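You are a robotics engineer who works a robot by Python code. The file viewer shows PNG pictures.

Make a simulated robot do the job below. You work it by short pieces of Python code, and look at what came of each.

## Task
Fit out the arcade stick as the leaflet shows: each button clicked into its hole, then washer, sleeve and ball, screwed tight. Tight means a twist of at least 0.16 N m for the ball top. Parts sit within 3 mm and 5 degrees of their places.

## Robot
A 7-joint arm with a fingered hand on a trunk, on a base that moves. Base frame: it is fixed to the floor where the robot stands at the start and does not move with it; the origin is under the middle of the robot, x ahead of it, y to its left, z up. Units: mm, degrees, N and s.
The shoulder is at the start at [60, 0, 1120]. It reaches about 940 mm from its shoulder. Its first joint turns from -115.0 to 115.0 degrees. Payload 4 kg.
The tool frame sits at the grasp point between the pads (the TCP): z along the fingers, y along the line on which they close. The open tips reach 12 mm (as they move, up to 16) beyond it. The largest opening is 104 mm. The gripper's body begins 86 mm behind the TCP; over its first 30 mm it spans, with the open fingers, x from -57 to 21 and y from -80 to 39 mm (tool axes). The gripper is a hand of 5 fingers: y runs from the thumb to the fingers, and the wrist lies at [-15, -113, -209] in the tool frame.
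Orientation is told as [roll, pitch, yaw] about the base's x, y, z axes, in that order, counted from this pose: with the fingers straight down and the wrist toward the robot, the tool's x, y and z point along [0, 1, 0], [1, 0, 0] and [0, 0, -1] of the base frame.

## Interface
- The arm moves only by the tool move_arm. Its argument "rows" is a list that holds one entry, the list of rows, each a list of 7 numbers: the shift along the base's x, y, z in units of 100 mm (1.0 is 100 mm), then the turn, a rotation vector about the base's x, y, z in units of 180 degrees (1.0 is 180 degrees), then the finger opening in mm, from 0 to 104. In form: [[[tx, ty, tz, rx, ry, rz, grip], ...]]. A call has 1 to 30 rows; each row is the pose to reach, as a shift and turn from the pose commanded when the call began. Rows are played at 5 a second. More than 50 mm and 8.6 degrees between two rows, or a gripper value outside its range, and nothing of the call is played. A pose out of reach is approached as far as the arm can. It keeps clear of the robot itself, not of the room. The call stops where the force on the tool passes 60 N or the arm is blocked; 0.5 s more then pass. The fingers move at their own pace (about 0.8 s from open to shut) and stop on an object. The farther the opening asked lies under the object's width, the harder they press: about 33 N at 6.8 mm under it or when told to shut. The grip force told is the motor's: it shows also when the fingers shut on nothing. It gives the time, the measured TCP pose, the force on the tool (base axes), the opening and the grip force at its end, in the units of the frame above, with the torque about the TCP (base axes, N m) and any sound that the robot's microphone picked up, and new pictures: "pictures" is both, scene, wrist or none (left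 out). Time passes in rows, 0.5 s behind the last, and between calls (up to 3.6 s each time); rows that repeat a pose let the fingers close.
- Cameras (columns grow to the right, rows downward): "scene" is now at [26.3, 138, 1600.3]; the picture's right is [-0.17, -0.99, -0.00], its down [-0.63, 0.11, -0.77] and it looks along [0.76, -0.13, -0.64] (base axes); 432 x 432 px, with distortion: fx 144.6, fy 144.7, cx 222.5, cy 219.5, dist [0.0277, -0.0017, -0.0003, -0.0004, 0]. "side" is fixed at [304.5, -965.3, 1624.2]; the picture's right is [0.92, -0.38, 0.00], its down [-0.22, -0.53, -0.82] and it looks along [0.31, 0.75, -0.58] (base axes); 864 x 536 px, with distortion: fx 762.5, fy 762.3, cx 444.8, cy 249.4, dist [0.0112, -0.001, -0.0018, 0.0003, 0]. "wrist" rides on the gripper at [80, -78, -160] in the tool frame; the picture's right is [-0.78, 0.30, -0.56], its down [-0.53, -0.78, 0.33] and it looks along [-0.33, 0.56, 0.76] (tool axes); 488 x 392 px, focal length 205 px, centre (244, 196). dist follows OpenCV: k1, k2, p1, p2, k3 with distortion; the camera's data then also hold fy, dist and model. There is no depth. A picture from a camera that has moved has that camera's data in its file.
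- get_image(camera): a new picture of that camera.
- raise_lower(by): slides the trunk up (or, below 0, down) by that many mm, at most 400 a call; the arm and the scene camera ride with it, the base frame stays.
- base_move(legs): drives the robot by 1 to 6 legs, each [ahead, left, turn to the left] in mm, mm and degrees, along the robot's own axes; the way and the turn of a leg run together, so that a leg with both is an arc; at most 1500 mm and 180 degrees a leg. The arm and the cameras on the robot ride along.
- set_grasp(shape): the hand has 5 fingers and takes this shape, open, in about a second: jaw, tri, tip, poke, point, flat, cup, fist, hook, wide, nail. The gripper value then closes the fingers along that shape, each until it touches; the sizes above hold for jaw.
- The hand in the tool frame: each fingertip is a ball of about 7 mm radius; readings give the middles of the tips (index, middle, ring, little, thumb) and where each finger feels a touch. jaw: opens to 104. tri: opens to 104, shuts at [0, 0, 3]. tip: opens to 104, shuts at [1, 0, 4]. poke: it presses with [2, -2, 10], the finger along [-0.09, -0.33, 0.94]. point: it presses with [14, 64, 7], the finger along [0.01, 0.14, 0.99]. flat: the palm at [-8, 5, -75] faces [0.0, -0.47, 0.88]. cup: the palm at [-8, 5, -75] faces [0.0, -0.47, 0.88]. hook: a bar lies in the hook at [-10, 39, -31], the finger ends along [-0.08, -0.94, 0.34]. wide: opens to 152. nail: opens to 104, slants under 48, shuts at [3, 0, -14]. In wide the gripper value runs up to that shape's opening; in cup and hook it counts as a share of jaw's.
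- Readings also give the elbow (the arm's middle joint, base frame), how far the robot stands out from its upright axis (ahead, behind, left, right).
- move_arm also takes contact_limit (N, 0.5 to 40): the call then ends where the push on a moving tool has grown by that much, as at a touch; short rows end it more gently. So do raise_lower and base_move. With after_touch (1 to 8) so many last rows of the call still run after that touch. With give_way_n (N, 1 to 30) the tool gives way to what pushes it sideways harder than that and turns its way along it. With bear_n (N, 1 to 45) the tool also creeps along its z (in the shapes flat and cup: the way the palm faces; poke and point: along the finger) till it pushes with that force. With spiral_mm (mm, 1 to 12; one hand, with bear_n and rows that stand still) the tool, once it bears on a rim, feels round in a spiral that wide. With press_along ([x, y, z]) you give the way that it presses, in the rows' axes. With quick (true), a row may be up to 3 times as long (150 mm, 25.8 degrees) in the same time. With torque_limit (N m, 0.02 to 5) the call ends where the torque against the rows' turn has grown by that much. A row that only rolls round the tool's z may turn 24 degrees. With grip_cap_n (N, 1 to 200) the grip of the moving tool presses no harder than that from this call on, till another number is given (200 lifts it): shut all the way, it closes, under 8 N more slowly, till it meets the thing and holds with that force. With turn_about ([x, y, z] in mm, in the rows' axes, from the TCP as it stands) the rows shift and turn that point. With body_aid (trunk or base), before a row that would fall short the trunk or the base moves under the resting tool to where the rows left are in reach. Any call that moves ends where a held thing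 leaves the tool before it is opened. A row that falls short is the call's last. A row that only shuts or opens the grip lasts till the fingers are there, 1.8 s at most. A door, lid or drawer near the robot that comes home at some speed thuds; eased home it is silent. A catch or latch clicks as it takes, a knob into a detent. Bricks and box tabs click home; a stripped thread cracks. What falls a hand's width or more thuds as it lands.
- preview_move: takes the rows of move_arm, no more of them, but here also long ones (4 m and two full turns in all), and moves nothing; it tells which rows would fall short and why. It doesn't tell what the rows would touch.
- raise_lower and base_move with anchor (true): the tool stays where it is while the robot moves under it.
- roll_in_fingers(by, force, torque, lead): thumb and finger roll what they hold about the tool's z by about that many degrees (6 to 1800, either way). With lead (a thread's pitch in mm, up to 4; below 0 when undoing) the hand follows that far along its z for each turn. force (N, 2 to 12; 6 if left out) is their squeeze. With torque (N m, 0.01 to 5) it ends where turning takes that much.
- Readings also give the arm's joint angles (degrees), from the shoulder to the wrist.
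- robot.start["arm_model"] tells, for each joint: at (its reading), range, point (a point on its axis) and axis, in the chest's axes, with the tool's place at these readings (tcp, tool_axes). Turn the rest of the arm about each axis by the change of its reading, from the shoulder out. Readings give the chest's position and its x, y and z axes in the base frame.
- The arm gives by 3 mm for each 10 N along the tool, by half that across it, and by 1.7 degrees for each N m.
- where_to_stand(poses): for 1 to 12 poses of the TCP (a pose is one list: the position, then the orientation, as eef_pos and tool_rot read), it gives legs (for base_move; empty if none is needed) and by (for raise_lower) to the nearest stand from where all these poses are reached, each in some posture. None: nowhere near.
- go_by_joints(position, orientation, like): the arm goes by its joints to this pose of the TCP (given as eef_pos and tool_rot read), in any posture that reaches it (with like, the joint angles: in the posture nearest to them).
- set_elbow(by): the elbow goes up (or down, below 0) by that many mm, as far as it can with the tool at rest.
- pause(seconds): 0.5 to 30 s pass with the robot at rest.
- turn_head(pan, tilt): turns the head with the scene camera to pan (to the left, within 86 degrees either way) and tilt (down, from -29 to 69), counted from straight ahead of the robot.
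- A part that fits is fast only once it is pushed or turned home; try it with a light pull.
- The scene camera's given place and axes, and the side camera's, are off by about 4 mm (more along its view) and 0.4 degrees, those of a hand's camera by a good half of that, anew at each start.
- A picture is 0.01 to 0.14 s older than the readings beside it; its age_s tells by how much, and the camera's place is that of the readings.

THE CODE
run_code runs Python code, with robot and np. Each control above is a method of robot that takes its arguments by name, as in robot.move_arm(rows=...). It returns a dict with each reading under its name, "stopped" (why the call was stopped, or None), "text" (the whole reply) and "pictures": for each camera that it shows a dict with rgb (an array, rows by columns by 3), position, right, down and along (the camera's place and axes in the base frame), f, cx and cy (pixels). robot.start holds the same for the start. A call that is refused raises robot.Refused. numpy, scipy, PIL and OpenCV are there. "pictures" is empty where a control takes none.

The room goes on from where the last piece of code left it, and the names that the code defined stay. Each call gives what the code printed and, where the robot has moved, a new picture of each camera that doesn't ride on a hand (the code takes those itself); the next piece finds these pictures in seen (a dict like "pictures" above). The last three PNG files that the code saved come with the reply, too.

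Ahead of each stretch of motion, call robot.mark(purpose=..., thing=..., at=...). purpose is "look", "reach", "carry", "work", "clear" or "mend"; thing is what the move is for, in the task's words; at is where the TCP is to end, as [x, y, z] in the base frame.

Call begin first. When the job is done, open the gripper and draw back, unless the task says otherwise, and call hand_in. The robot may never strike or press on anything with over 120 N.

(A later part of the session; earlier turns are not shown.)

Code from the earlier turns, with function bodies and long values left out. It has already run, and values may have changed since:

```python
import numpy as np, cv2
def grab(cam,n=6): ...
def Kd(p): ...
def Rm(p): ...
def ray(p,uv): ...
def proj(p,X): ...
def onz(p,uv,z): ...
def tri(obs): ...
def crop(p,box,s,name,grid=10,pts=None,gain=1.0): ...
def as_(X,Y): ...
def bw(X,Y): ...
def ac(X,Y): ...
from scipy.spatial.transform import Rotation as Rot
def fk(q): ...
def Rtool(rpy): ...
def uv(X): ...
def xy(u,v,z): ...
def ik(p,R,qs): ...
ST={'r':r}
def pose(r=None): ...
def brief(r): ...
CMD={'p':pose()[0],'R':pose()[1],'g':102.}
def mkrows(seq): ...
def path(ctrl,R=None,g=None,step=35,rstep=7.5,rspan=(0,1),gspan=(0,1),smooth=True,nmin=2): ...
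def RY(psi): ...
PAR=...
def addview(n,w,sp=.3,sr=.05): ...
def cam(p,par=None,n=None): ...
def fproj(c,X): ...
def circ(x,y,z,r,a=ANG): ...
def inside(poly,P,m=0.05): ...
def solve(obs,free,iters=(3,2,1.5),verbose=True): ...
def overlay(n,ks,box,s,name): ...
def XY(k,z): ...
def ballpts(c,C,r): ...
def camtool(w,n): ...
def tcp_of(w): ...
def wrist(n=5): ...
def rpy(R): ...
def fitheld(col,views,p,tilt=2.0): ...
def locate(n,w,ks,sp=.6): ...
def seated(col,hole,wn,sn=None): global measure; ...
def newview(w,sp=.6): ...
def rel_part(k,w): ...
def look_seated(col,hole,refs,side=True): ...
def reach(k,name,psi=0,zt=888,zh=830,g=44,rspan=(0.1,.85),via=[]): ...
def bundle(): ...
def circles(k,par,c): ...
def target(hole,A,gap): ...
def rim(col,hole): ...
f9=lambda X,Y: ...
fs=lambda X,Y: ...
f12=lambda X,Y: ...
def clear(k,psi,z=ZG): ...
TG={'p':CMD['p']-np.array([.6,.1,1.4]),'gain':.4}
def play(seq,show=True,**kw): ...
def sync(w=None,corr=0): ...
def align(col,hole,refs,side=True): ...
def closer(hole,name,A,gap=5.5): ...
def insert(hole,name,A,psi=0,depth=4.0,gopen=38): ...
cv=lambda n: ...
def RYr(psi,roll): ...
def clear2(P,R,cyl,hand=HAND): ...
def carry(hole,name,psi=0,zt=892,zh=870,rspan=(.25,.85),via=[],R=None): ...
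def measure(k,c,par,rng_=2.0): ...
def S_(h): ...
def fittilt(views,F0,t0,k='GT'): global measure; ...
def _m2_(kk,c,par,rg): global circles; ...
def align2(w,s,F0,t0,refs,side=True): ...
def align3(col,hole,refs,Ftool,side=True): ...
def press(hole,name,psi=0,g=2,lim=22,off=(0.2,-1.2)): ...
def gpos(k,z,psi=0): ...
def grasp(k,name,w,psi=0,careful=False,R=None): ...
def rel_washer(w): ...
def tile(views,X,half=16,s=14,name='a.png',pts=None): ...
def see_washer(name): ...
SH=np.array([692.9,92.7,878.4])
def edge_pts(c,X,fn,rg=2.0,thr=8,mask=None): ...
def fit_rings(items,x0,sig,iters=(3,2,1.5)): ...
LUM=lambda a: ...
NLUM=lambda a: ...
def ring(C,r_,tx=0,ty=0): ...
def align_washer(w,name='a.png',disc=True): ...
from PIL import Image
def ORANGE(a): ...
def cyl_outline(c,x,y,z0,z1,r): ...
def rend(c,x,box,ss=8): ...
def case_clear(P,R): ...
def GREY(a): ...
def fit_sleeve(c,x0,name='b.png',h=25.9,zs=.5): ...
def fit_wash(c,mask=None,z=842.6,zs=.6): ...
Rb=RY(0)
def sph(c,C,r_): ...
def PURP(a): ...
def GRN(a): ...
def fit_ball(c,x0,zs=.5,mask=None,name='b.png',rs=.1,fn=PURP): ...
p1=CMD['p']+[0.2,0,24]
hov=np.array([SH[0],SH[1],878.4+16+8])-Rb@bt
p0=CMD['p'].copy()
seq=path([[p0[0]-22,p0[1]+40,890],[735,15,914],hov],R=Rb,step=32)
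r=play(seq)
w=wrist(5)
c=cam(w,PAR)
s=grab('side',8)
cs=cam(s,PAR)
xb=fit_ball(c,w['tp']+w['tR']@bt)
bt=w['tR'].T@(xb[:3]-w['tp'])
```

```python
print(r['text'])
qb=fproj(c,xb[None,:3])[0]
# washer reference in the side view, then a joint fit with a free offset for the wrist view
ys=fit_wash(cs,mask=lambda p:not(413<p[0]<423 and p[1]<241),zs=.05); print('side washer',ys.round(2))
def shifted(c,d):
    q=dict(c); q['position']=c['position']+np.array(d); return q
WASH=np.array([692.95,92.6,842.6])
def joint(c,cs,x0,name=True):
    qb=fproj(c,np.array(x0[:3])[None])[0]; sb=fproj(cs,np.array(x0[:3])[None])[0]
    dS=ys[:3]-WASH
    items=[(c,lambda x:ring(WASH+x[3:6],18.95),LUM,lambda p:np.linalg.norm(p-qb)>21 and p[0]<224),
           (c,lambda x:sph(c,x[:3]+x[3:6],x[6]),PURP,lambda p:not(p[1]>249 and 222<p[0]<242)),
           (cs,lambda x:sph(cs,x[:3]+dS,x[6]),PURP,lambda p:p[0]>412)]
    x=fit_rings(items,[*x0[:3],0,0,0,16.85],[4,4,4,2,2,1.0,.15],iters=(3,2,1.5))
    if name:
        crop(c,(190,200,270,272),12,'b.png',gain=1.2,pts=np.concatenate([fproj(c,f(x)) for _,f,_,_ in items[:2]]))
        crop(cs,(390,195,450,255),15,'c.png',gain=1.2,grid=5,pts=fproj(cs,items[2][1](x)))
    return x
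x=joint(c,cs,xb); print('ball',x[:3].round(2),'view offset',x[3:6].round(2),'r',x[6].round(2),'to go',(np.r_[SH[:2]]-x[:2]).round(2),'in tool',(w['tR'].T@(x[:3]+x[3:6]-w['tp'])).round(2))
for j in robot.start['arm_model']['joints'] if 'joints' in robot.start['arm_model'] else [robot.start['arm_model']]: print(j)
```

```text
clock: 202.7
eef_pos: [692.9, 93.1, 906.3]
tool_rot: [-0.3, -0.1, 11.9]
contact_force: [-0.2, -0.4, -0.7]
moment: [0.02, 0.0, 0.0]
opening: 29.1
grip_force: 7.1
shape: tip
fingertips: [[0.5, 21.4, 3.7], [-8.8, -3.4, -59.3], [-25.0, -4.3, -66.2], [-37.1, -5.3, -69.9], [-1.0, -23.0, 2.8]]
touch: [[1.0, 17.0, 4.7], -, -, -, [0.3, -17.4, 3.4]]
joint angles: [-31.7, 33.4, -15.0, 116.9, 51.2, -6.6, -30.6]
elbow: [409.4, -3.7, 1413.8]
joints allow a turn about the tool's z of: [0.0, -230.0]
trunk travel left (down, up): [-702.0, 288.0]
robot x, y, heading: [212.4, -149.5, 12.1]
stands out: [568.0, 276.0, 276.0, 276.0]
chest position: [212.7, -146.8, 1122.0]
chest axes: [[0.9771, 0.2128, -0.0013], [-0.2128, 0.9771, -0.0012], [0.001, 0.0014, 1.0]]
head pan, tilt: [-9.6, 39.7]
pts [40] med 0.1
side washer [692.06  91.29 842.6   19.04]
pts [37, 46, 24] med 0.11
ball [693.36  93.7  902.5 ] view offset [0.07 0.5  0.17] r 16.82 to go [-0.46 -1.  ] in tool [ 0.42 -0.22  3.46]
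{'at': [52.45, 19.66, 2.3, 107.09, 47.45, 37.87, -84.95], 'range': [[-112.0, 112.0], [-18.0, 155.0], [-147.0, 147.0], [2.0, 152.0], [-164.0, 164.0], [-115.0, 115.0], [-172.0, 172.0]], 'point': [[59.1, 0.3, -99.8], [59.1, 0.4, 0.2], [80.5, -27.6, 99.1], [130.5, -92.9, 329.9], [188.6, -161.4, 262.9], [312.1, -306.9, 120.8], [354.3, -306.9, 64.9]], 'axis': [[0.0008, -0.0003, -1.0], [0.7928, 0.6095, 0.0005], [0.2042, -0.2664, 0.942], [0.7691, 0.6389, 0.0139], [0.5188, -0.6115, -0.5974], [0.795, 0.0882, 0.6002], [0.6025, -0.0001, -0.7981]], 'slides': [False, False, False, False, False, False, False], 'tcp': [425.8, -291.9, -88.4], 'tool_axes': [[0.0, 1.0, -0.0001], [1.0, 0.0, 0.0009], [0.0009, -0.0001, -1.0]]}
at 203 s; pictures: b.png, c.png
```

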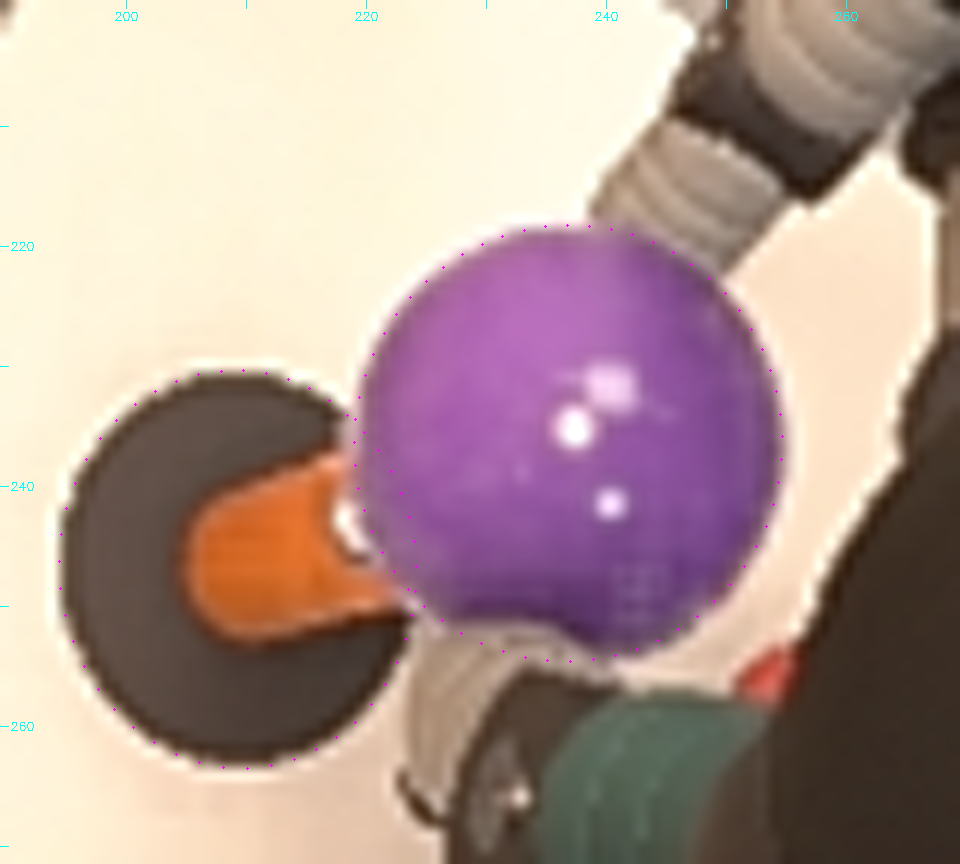

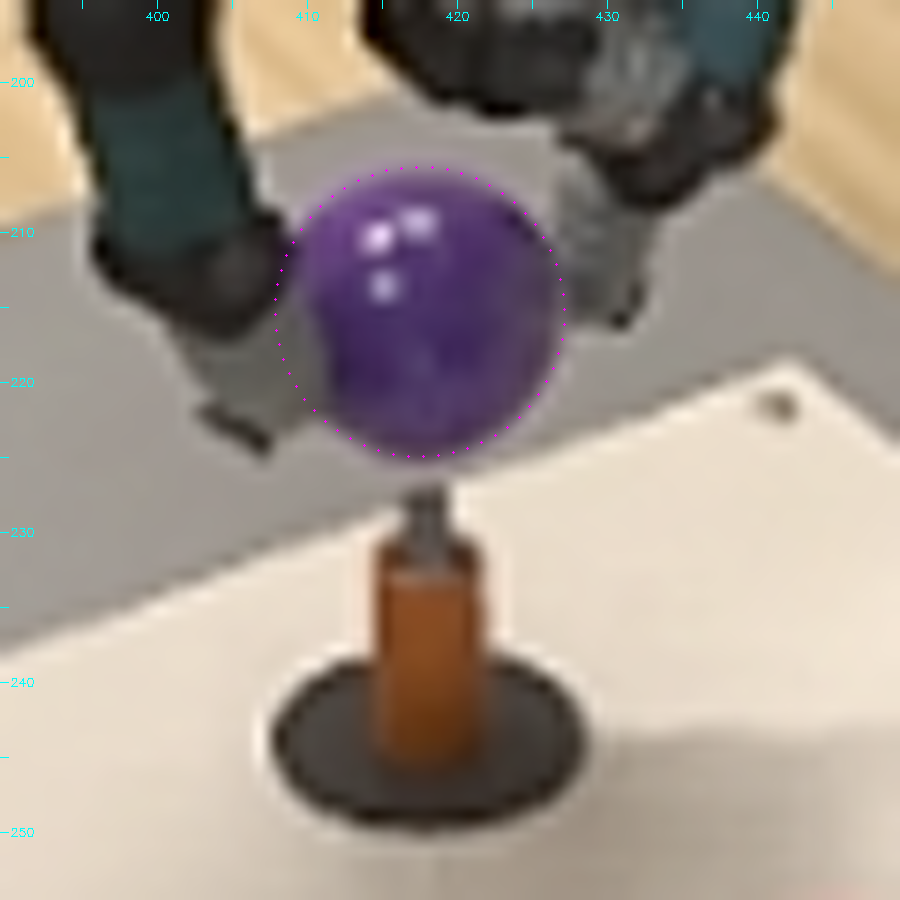

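```python
for dz,ang in ((-10,-15),(-12,-30),(-16,-60),(-16,-90)):
    n=int(abs(ang)//5)
    seq=[(CMD['p']+[0,0,dz],CMD['R'],0)]+[(CMD['p']+[0,0,dz],Rot.from_rotvec([0,0,np.radians(ang*(i+1)/n)]).as_matrix()@CMD['R'],0) for i in range(n)]
    print(ang,robot.preview_move(rows=mkrows(seq))['text'].split('\n')[:3])
```

```text
-15 ['every row is in reach', 'fingertips at the last pose, as now bent (base frame): [[714.0, 91.0, 894.0], [690.0, 84.0, 957.0], [688.0, 68.0, 964.0], [686.0, 56.0, 968.0], [670.0, 93.0, 894.0]]']
-30 ['every row is in reach', 'fingertips at the last pose, as now bent (base frame): [[713.0, 86.0, 892.0], [688.0, 85.0, 955.0], [682.0, 70.0, 962.0], [677.0, 59.0, 966.0], [671.0, 99.0, 892.0]]']
-60 ['every row is in reach', 'fingertips at the last pose, as now bent (base frame): [[707.0, 77.0, 888.0], [685.0, 89.0, 951.0], [672.0, 79.0, 958.0], [662.0, 72.0, 962.0], [677.0, 109.0, 888.0]]']
-90 ['every row is in reach', 'fingertips at the last pose, as now bent (base frame): [[698.0, 72.0, 888.0], [684.0, 94.0, 951.0], [668.0, 92.0, 958.0], [656.0, 90.0, 962.0], [688.0, 115.0, 888.0]]']
at 203 s; pictures: scene, side
```

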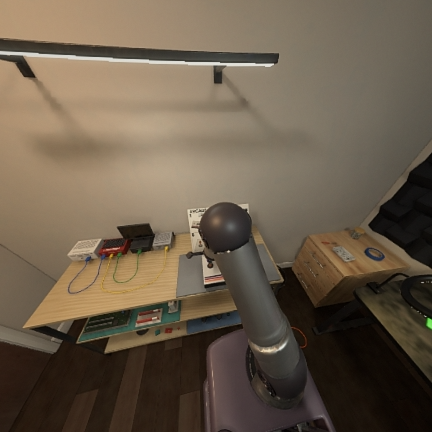

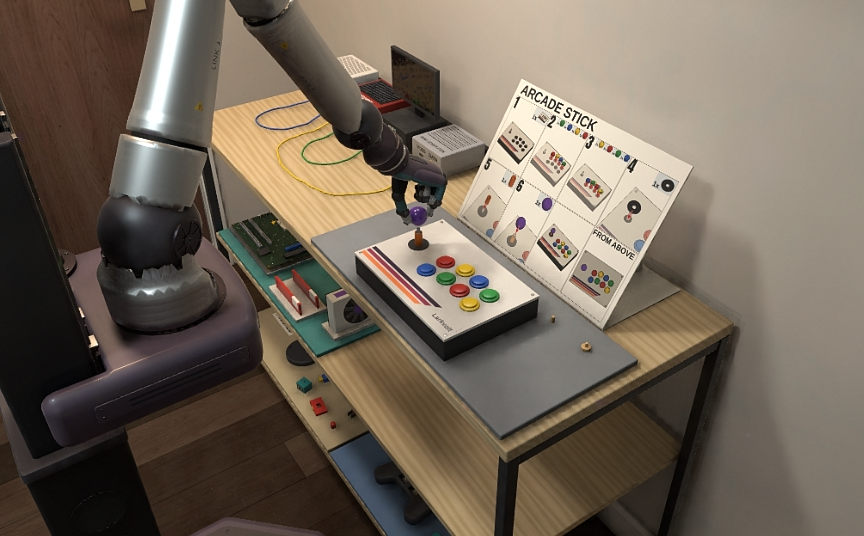

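```python
p1=CMD['p']+[-0.45,-0.7,-3.5]; p2=p1+[0,0,-11]
robot.mark(purpose='carry',thing='ball top',at=[float(v) for v in p2+[0,0,4]])
seq=[(CMD['p']+[-0.3,-0.5,-1.5],Rb,0),(p1,Rb,0)]+[(p1+(p2-p1)*(i+1)/8,Rb,0) for i in range(8)]
r=play(seq,contact_limit=2.2)
print(r['text'])
w=wrist(5); sync(w); c=cam(w,PAR); s=grab('side',8); cs=cam(s,PAR); print(w['tp'])
x=joint(c,cs,w['tp']+w['tR']@bt); print('ball',x[:3].round(2),'view offset',x[3:6].round(2),'r',x[6].round(2),'to go',(np.r_[SH[:2]]-x[:2]).round(2),'in tool',(w['tR'].T@(x[:3]+x[3:6]-w['tp'])).round(2))
```

```text
{'clock': 205.5, 'stopped': "stopped in row 10: the force on the tool changed by as much as was asked; the commanded pose now lies on the row's line, as far along as the tool got", 'eef_pos': [693.0, 91.6, 894.4], 'tool_rot': [0.1, 0.0, 11.7], 'contact_force': [2.7, 0.2, -1.0], 'moment': [-0.01, 0.03, 0.01], 'opening': 29.6, 'grip_force': 7.7}
   fingertips: [[-0.1, 21.3, 3.5], [-8.8, -3.4, -59.3], [-25.0, -4.3, -66.2], [-37.1, -5.3, -69.9], [-0.4, -22.0, 2.7]]
   touch: [[1.2, 17.1, 4.1], -, -, -, [1.0, -17.0, 3.9]]
   joints allow a turn about the tool's z of: [10.0, -230.0]
   stopped in row 10: the force on the tool changed by as much as was asked; the commanded pose now lies on the row's line, as far along as the tool got
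clock: 205.5
eef_pos: [693.0, 91.6, 894.4]
tool_rot: [0.1, 0.0, 11.7]
contact_force: [2.7, 0.2, -1.0]
moment: [-0.01, 0.03, 0.01]
opening: 29.6
grip_force: 7.7
shape: tip
fingertips: [[-0.1, 21.3, 3.5], [-8.8, -3.4, -59.3], [-25.0, -4.3, -66.2], [-37.1, -5.3, -69.9], [-0.4, -22.0, 2.7]]
touch: [[1.2, 17.1, 4.1], -, -, -, [1.0, -17.0, 3.9]]
joint angles: [-26.9, 34.6, -9.6, 117.1, 48.0, -9.5, -28.6]
elbow: [426.4, -11.3, 1410.2]
joints allow a turn about the tool's z of: [10.0, -230.0]
trunk travel left (down, up): [-702.0, 288.0]
robot x, y, heading: [212.4, -149.5, 12.1]
stands out: [568.0, 276.0, 276.0, 276.0]
chest position: [213.0, -146.8, 1122.0]
chest axes: [[0.9771, 0.2127, -0.0016], [-0.2127, 0.9771, -0.0011], [0.0013, 0.0014, 1.0]]
head pan, tilt: [-9.6, 39.7]
stopped in row 10: the force on the tool changed by as much as was asked; the commanded pose now lies on the row's line, as far along as the tool got
[692.41883062  92.21184317 893.64478357]
pts [31, 42, 20] med 0.1
ball [693.33  92.84 890.19] view offset [-1.02  0.12 -0.35] r 16.8 to go [-0.43 -0.14] in tool [0.75 0.05 3.81]
at 205 s; pictures: scene, side, b.png, c.png
```

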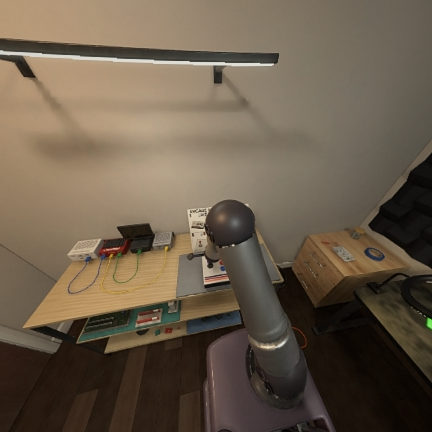

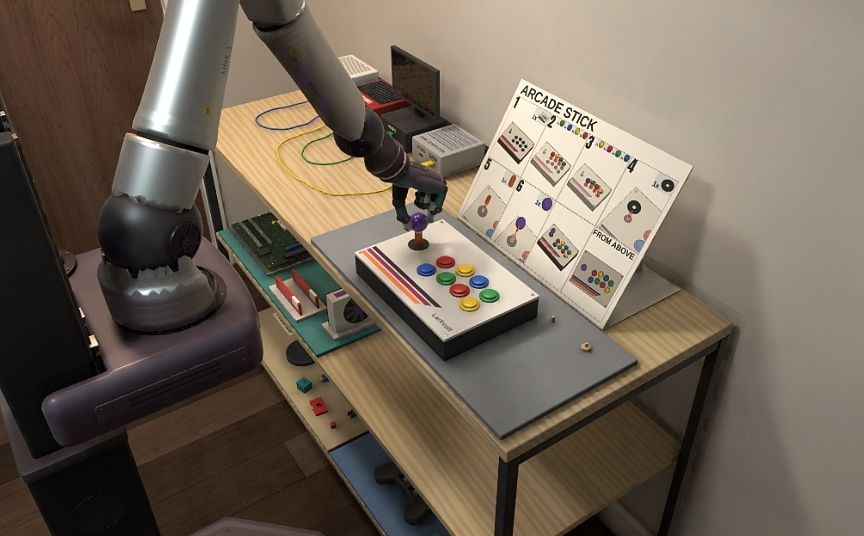

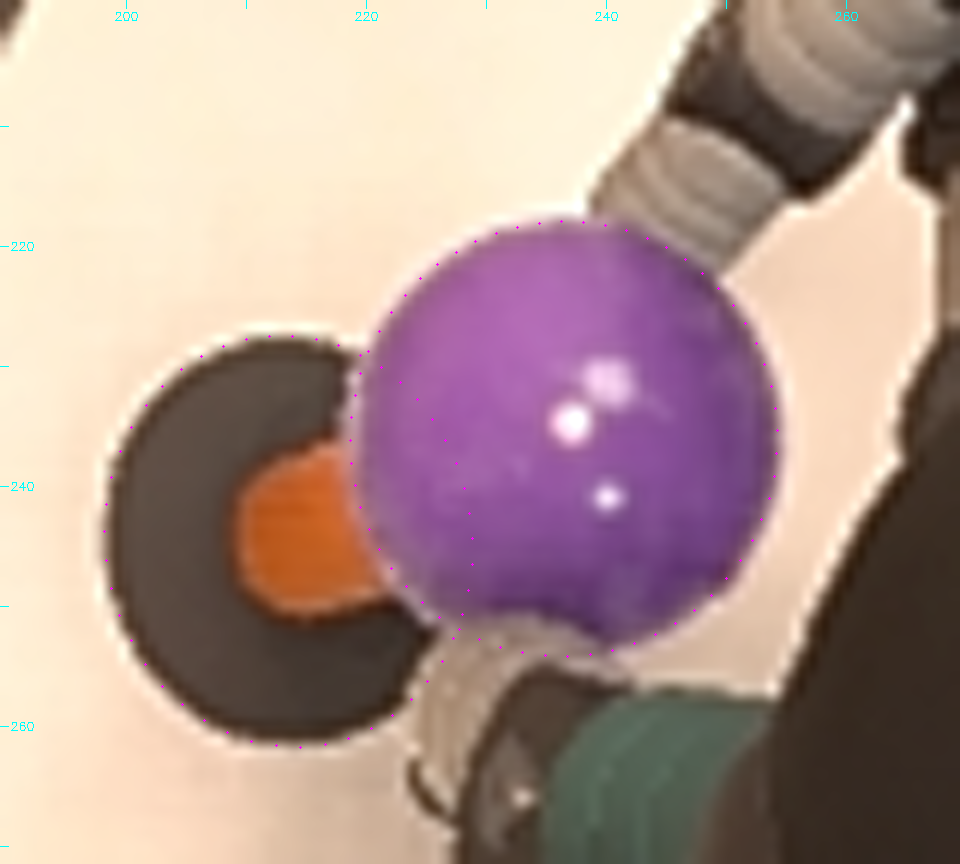

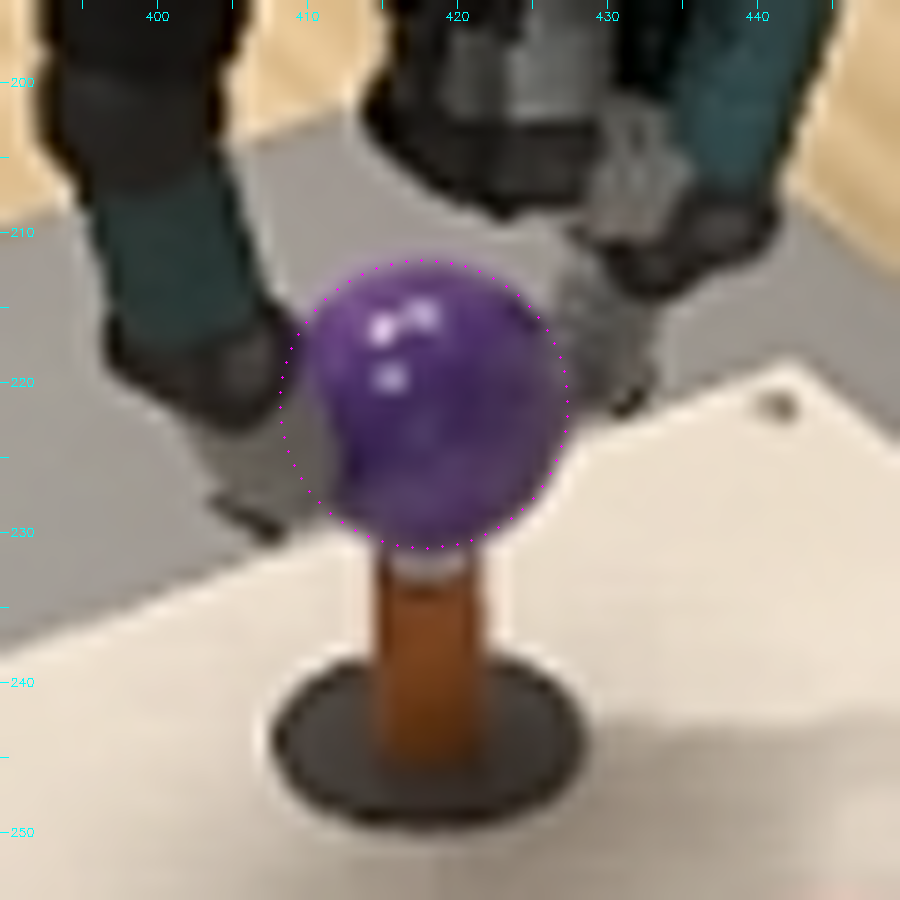

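```python
p1=CMD['p']+[0.6,0.15,0]
robot.mark(purpose='work',thing='ball top',at=[float(v) for v in p1])
r=play([(p1,CMD['R'],0)]*4,bear_n=2)
print(r['text'])
w=wrist(5); sync(w); c=cam(w,PAR); s=grab('side',8); cs=cam(s,PAR); print(w['tp'])
x=joint(c,cs,w['tp']+w['tR']@bt); print('ball',x[:3].round(2),'view offset',x[3:6].round(2),'r',x[6].round(2),'to go',(np.r_[SH[:2]]-x[:2]).round(2),'in tool',(w['tR'].T@(x[:3]+x[3:6]-w['tp'])).round(2))
```

```text
{'clock': 206.4, 'stopped': None, 'eef_pos': [694.2, 91.8, 893.3], 'tool_rot': [0.1, 0.0, 11.7], 'contact_force': [0.9, -0.8, 2.2], 'moment': [0.0, 0.07, -0.02], 'opening': 29.5, 'grip_force': 7.4}
   mean force: [1.5, -1.0, 1.89]
   fingertips: [[-0.1, 21.3, 3.5], [-8.8, -3.4, -59.3], [-25.0, -4.3, -66.2], [-37.1, -5.3, -69.9], [-0.4, -22.0, 2.7]]
   touch: [[1.0, 17.2, 4.0], -, -, -, [-0.5, -17.0, 3.3]]
   joints allow a turn about the tool's z of: [10.0, -230.0]
clock: 206.4
eef_pos: [694.2, 91.8, 893.3]
tool_rot: [0.1, 0.0, 11.7]
contact_force: [0.9, -0.8, 2.2]
mean force: [1.5, -1.0, 1.89]
moment: [0.0, 0.07, -0.02]
opening: 29.5
grip_force: 7.4
shape: tip
fingertips: [[-0.1, 21.3, 3.5], [-8.8, -3.4, -59.3], [-25.0, -4.3, -66.2], [-37.1, -5.3, -69.9], [-0.4, -22.0, 2.7]]
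touch: [[1.0, 17.2, 4.0], -, -, -, [-0.5, -17.0, 3.3]]
joint angles: [-26.8, 34.8, -9.4, 117.0, 47.9, -9.6, -28.5]
elbow: [429.2, -10.4, 1409.9]
joints allow a turn about the tool's z of: [10.0, -230.0]
trunk travel left (down, up): [-702.0, 288.0]
robot x, y, heading: [212.4, -149.5, 12.1]
stands out: [568.0, 276.0, 276.0, 276.0]
chest position: [212.6, -147.1, 1122.1]
chest axes: [[0.9771, 0.2127, -0.0012], [-0.2127, 0.9771, -0.0009], [0.001, 0.0012, 1.0]]
head pan, tilt: [-9.6, 39.7]
[693.96261563  91.69015242 893.05945724]
pts [30, 44, 20] med 0.19
ball [693.37  92.78 890.28] view offset [ 0.44 -0.57 -0.16] r 16.8 to go [-0.47 -0.08] in tool [ 0.53 -0.04  2.94]
at 206 s; pictures: scene, side, b.png, c.png
```

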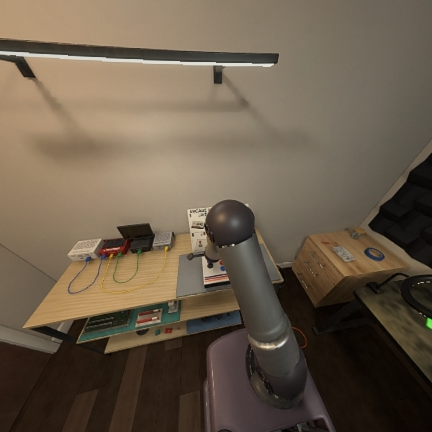

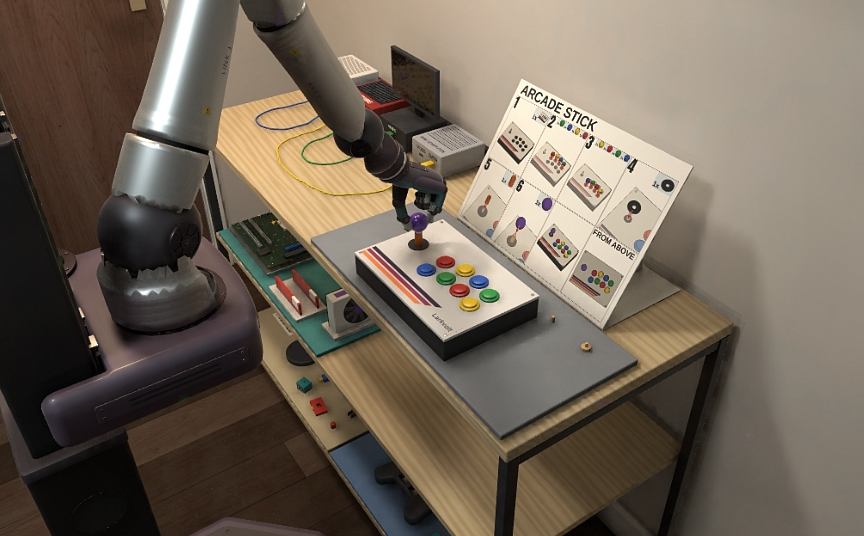

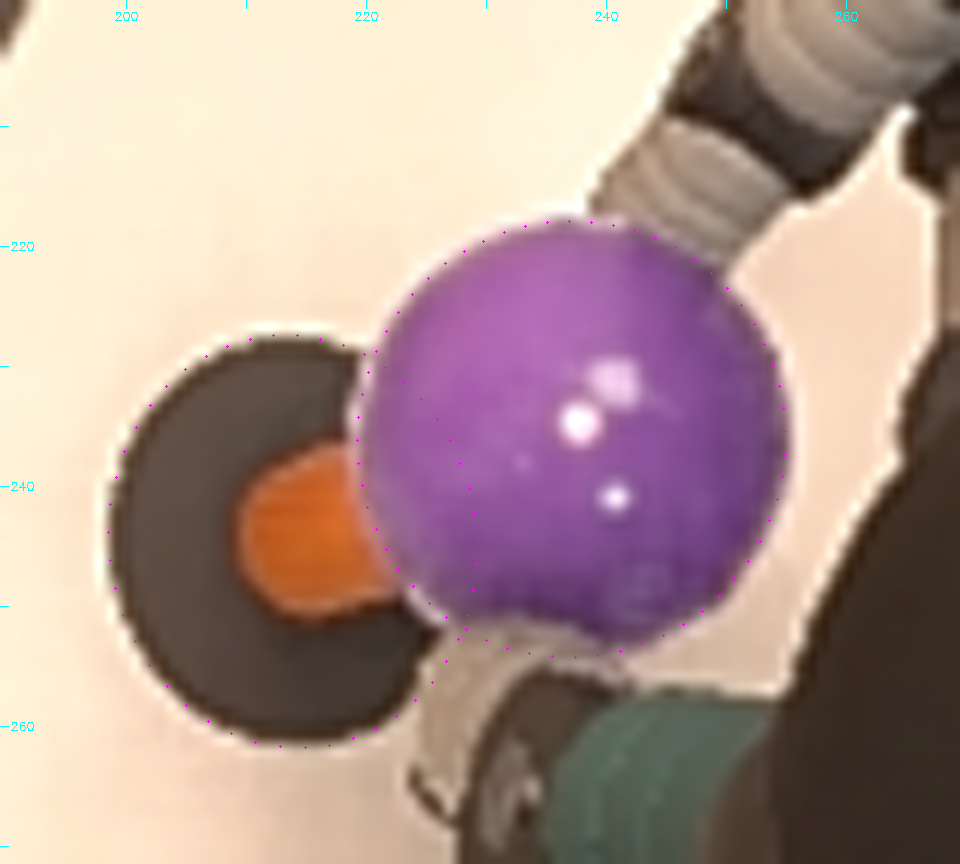

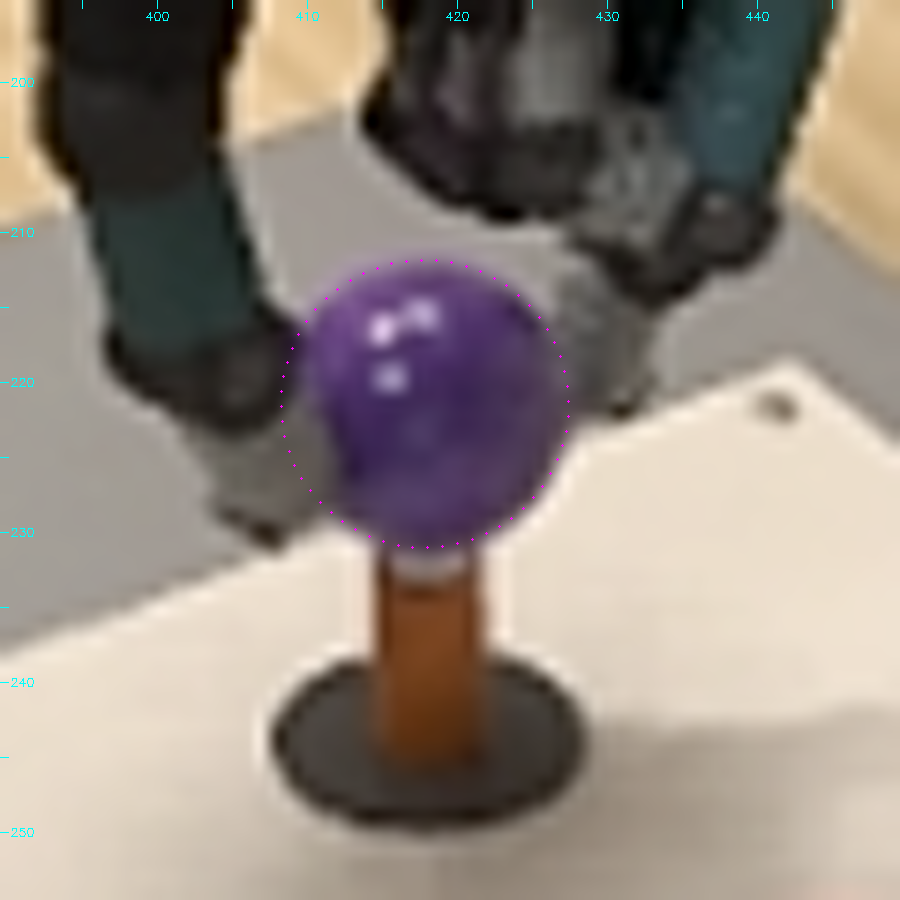

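```python
robot.mark(purpose='work',thing='ball top',at=[float(CMD['p'][0]),float(CMD['p'][1]),889.5])
r=robot.roll_in_fingers(by=360,force=7,torque=0.22,lead=1.0); ST['r']=r
print(r['text'])
w=wrist(5); TG['gain']=1; sync(w); c=cam(w,PAR); s=grab('side',8); cs=cam(s,PAR); print(w['tp'])
x=joint(c,cs,x); print('ball',x[:3].round(2),'view offset',x[3:6].round(2),'r',x[6].round(2),'to go',(np.r_[SH[:2]]-x[:2]).round(2),'in tool',(w['tR'].T@(x[:3]+x[3:6]-w['tp'])).round(2))
```

```text
clock: 226.9
eef_pos: [692.9, 92.2, 892.9]
tool_rot: [0.1, -0.1, 11.8]
contact_force: [0.7, -0.2, -0.7]
moment: [0.0, -0.03, -0.05]
opening: 33.5
grip_force: 0.0
shape: tip
fingertips: [[6.5, 23.1, 5.3], [-8.4, -2.4, -50.8], [-24.5, -5.3, -59.8], [-37.4, -7.5, -65.9], [-8.5, -24.5, 3.2]]
joint angles: [-26.4, 34.9, -9.0, 117.0, 47.6, -9.9, -28.3]
elbow: [427.9, -11.8, 1408.3]
trunk travel left (down, up): [-702.0, 288.0]
robot x, y, heading: [212.4, -149.5, 12.1]
stands out: [570.0, 276.0, 276.0, 276.0]
chest position: [212.7, -146.8, 1122.0]
chest axes: [[0.9771, 0.2128, -0.0014], [-0.2128, 0.9771, -0.0012], [0.0011, 0.0014, 1.0]]
head pan, tilt: [-9.6, 39.7]
fingers rolled: 358.0
strokes: 10
[693.09113788  93.75925458 892.88395212]
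pts [31, 42, 21] med 0.11
ball [693.68  92.7  889.05] view offset [ 0.08  0.92 -0.04] r 16.8 to go [-0.78 -0.  ] in tool [-0.28  0.62  3.87]
at 227 s; pictures: scene, side, b.png, c.png
```

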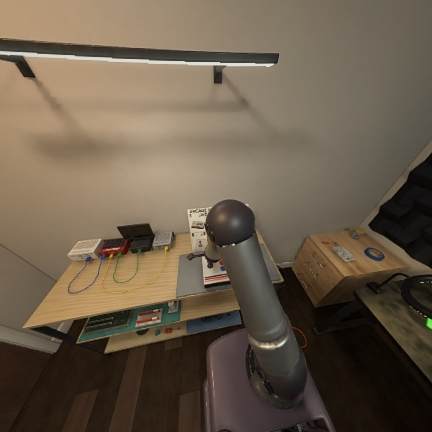

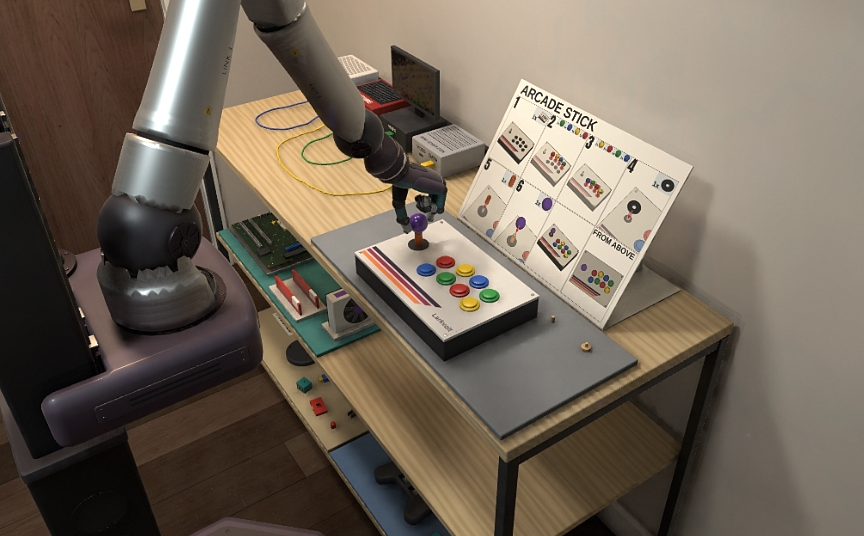

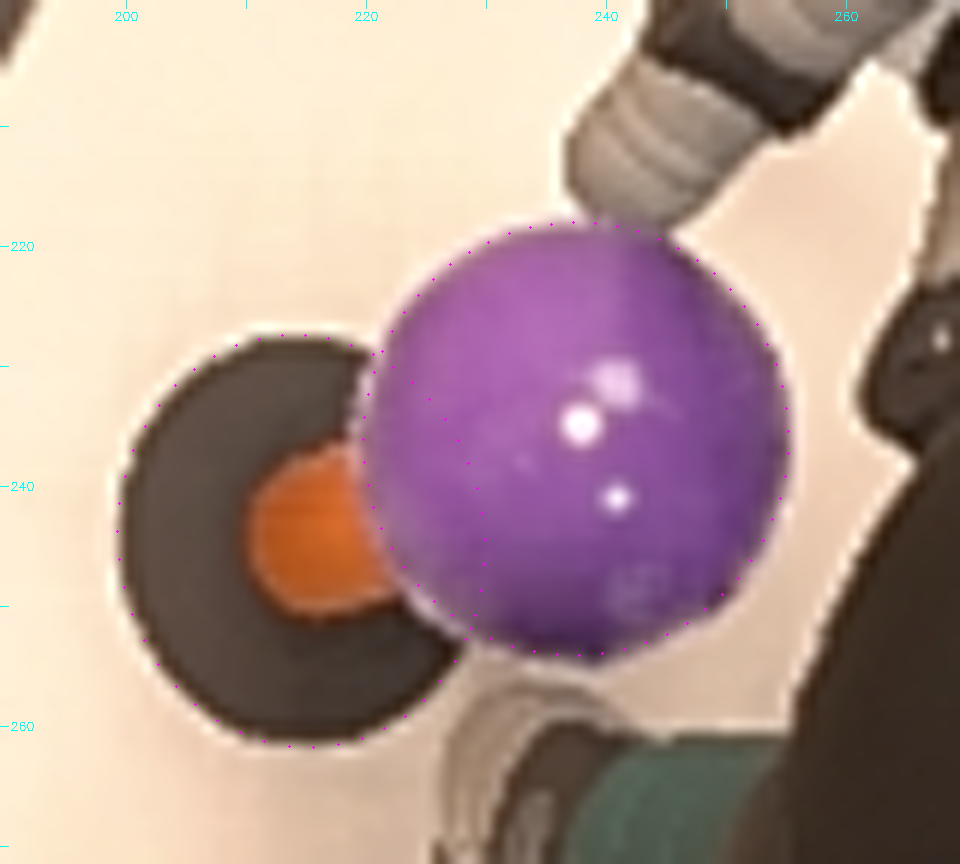

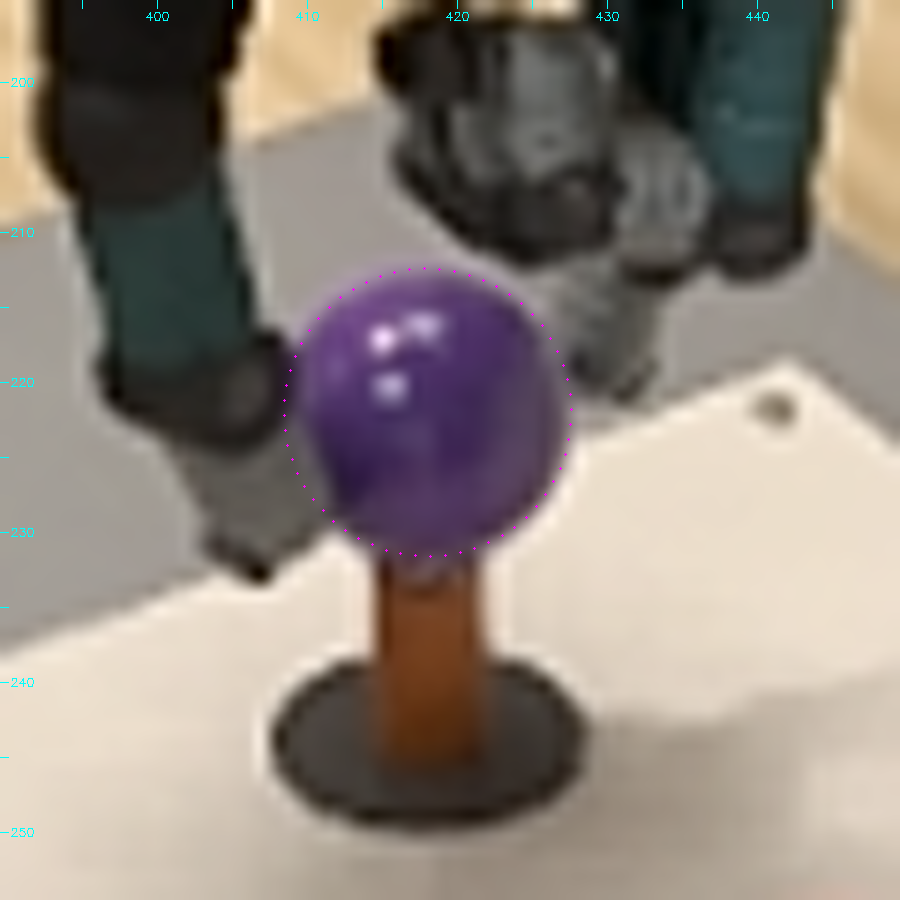

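```python
robot.mark(purpose='work',thing='ball top',at=[float(CMD['p'][0]),float(CMD['p'][1]),889.5])
r=robot.roll_in_fingers(by=1200,force=10,torque=0.22,lead=1.1); ST['r']=r
print(r['text'])
w=wrist(5); TG['gain']=1; sync(w); c=cam(w,PAR); s=grab('side',8); cs=cam(s,PAR); print(w['tp'])
x=joint(c,cs,x-np.r_[0,0,1.5,0,0,0,0]); print('ball',x[:3].round(2),'view offset',x[3:6].round(2),'r',x[6].round(2),'to go',(np.r_[SH[:2]]-x[:2]).round(2),'in tool',(w['tR'].T@(x[:3]+x[3:6]-w['tp'])).round(2))
```

```text
clock: 291.6
eef_pos: [691.7, 91.8, 892.1]
tool_rot: [0.1, 0.1, 137.5]
contact_force: [0.5, -0.2, 0.0]
mean force: [0.06, -0.04, 0.06]
moment: [-0.01, 0.0, -0.01]
opening: 41.0
grip_force: 0.1
shape: tip
fingertips: [[-0.1, 26.3, 3.9], [-8.9, -3.8, -47.3], [-24.4, -7.3, -55.5], [-36.0, -8.1, -62.5], [-0.5, -27.7, 3.0]]
joint angles: [28.2, 69.6, 59.4, 79.5, -22.0, 68.6, -101.6]
elbow: [586.7, -224.7, 1245.3]
trunk travel left (down, up): [-702.0, 288.0]
robot x, y, heading: [212.4, -149.5, 12.1]
stands out: [657.0, 276.0, 276.0, 276.0]
chest position: [214.2, -147.5, 1122.6]
chest axes: [[0.9771, 0.2128, -0.002], [-0.2128, 0.9771, -0.0004], [0.0018, 0.0008, 1.0]]
head pan, tilt: [-9.6, 39.7]
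fingers rolled: 729.0
strokes: 20
stopped: the twist at the wrist rose to the torque asked for
[692.67402328  90.97117744 891.58978457]
pts [27, 40, 15] med 0.11
ball [693.46  92.07 886.75] view offset [0.9  1.39 0.39] r 16.92 to go [-0.56  0.63] in tool [-2.99  0.44  4.45]
at 292 s; pictures: scene, side, b.png, c.png
```

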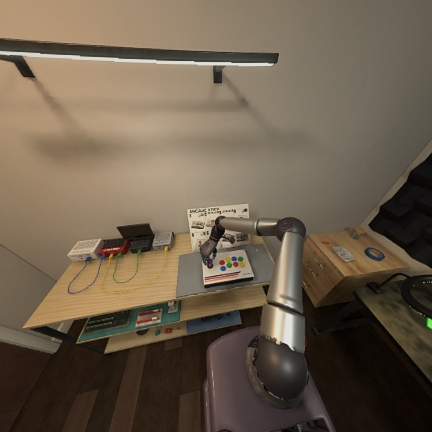

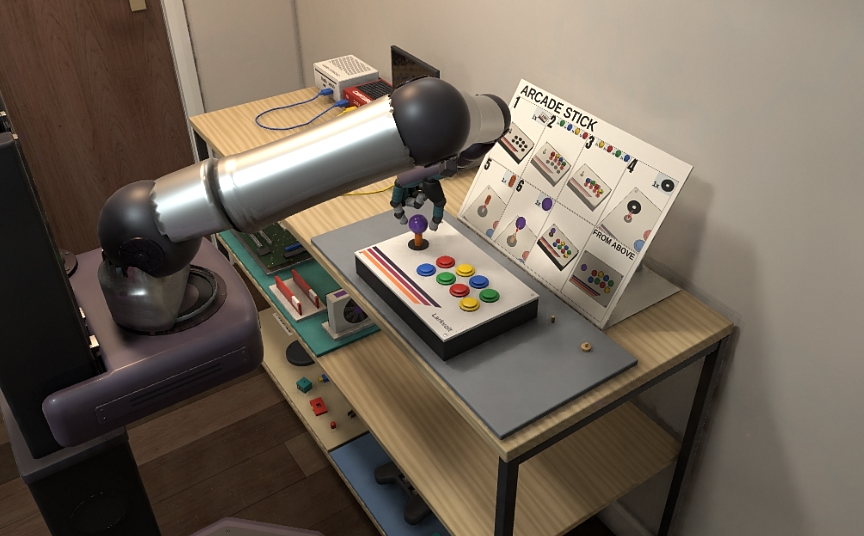

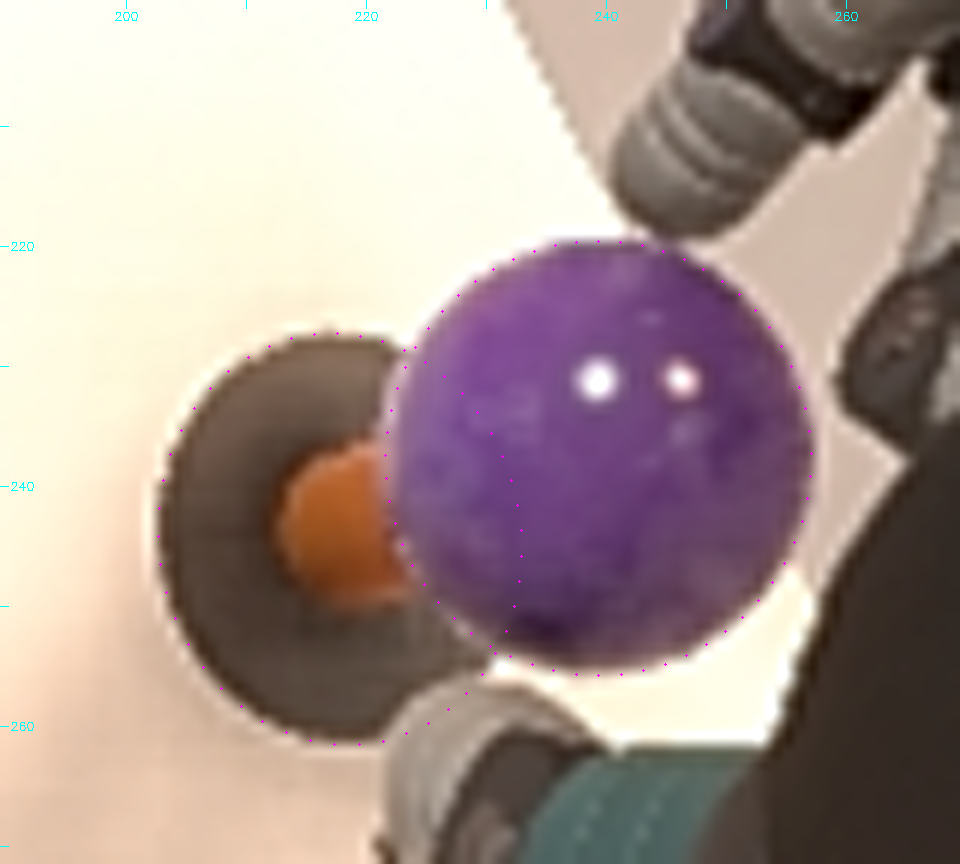

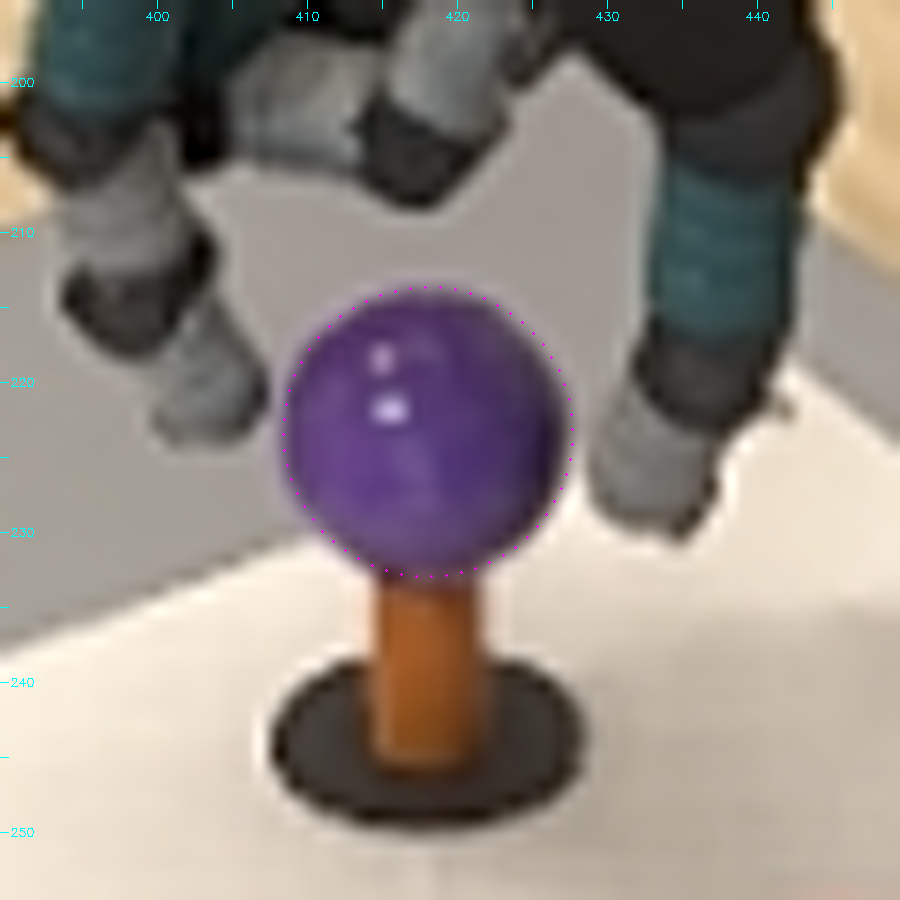

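```python
s0=cv('S0')['rgb'].astype(float); s1=s['rgb'].astype(float)
g0=cv2.GaussianBlur(s0.mean(2),(0,0),.8); g1=cv2.GaussianBlur(s1.mean(2),(0,0),.8)
def shift(box):
    x0,y0,x1,y1=box
    A=(g0[y0:y1,x0:x1]).astype(np.float32); B=(g1[y0:y1,x0:x1]).astype(np.float32)
    M=np.eye(2,3,dtype=np.float32)
    cc,M=cv2.findTransformECC(A,B,M,cv2.MOTION_TRANSLATION); return round(cc,3),M[:,2].round(2)
for nm,bx in dict(leaflet_top=(530,80,620,140),leaflet_right=(620,140,700,220),leaflet_low=(570,240,640,300),case_stripes=(358,252,440,312),case_corner=(425,310,470,362),router=(312,55,350,80)).items():
    print(nm,shift(bx))
Image.fromarray(np.concatenate([s0[40:450,290:750],s1[40:450,290:750]],1).astype(np.uint8)).resize((1656,738),Image.LANCZOS).save('cmp.png')
gi=robot.get_image(camera='wrist'); print([k for k in gi.keys()]); print(gi['text'][:300])
Image.fromarray(np.clip(w['rgb'],0,255).astype(np.uint8)).resize((976,784),Image.LANCZOS).save('w.png')
```

```text
leaflet_top (1.0, array([ 0., -0.], dtype=float32))
leaflet_right (1.0, array([-0.  , -0.01], dtype=float32))
leaflet_low (0.898, array([ 0.43, -0.01], dtype=float32))
case_stripes (0.921, array([-0.43, -0.25], dtype=float32))
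case_corner (0.994, array([-0.14,  0.12], dtype=float32))
router (0.999, array([0.03, 0.01], dtype=float32))
['stopped', 'text', 'taken', 'pictures']
taken
at 292 s; pictures: cmp.png, w.png
```

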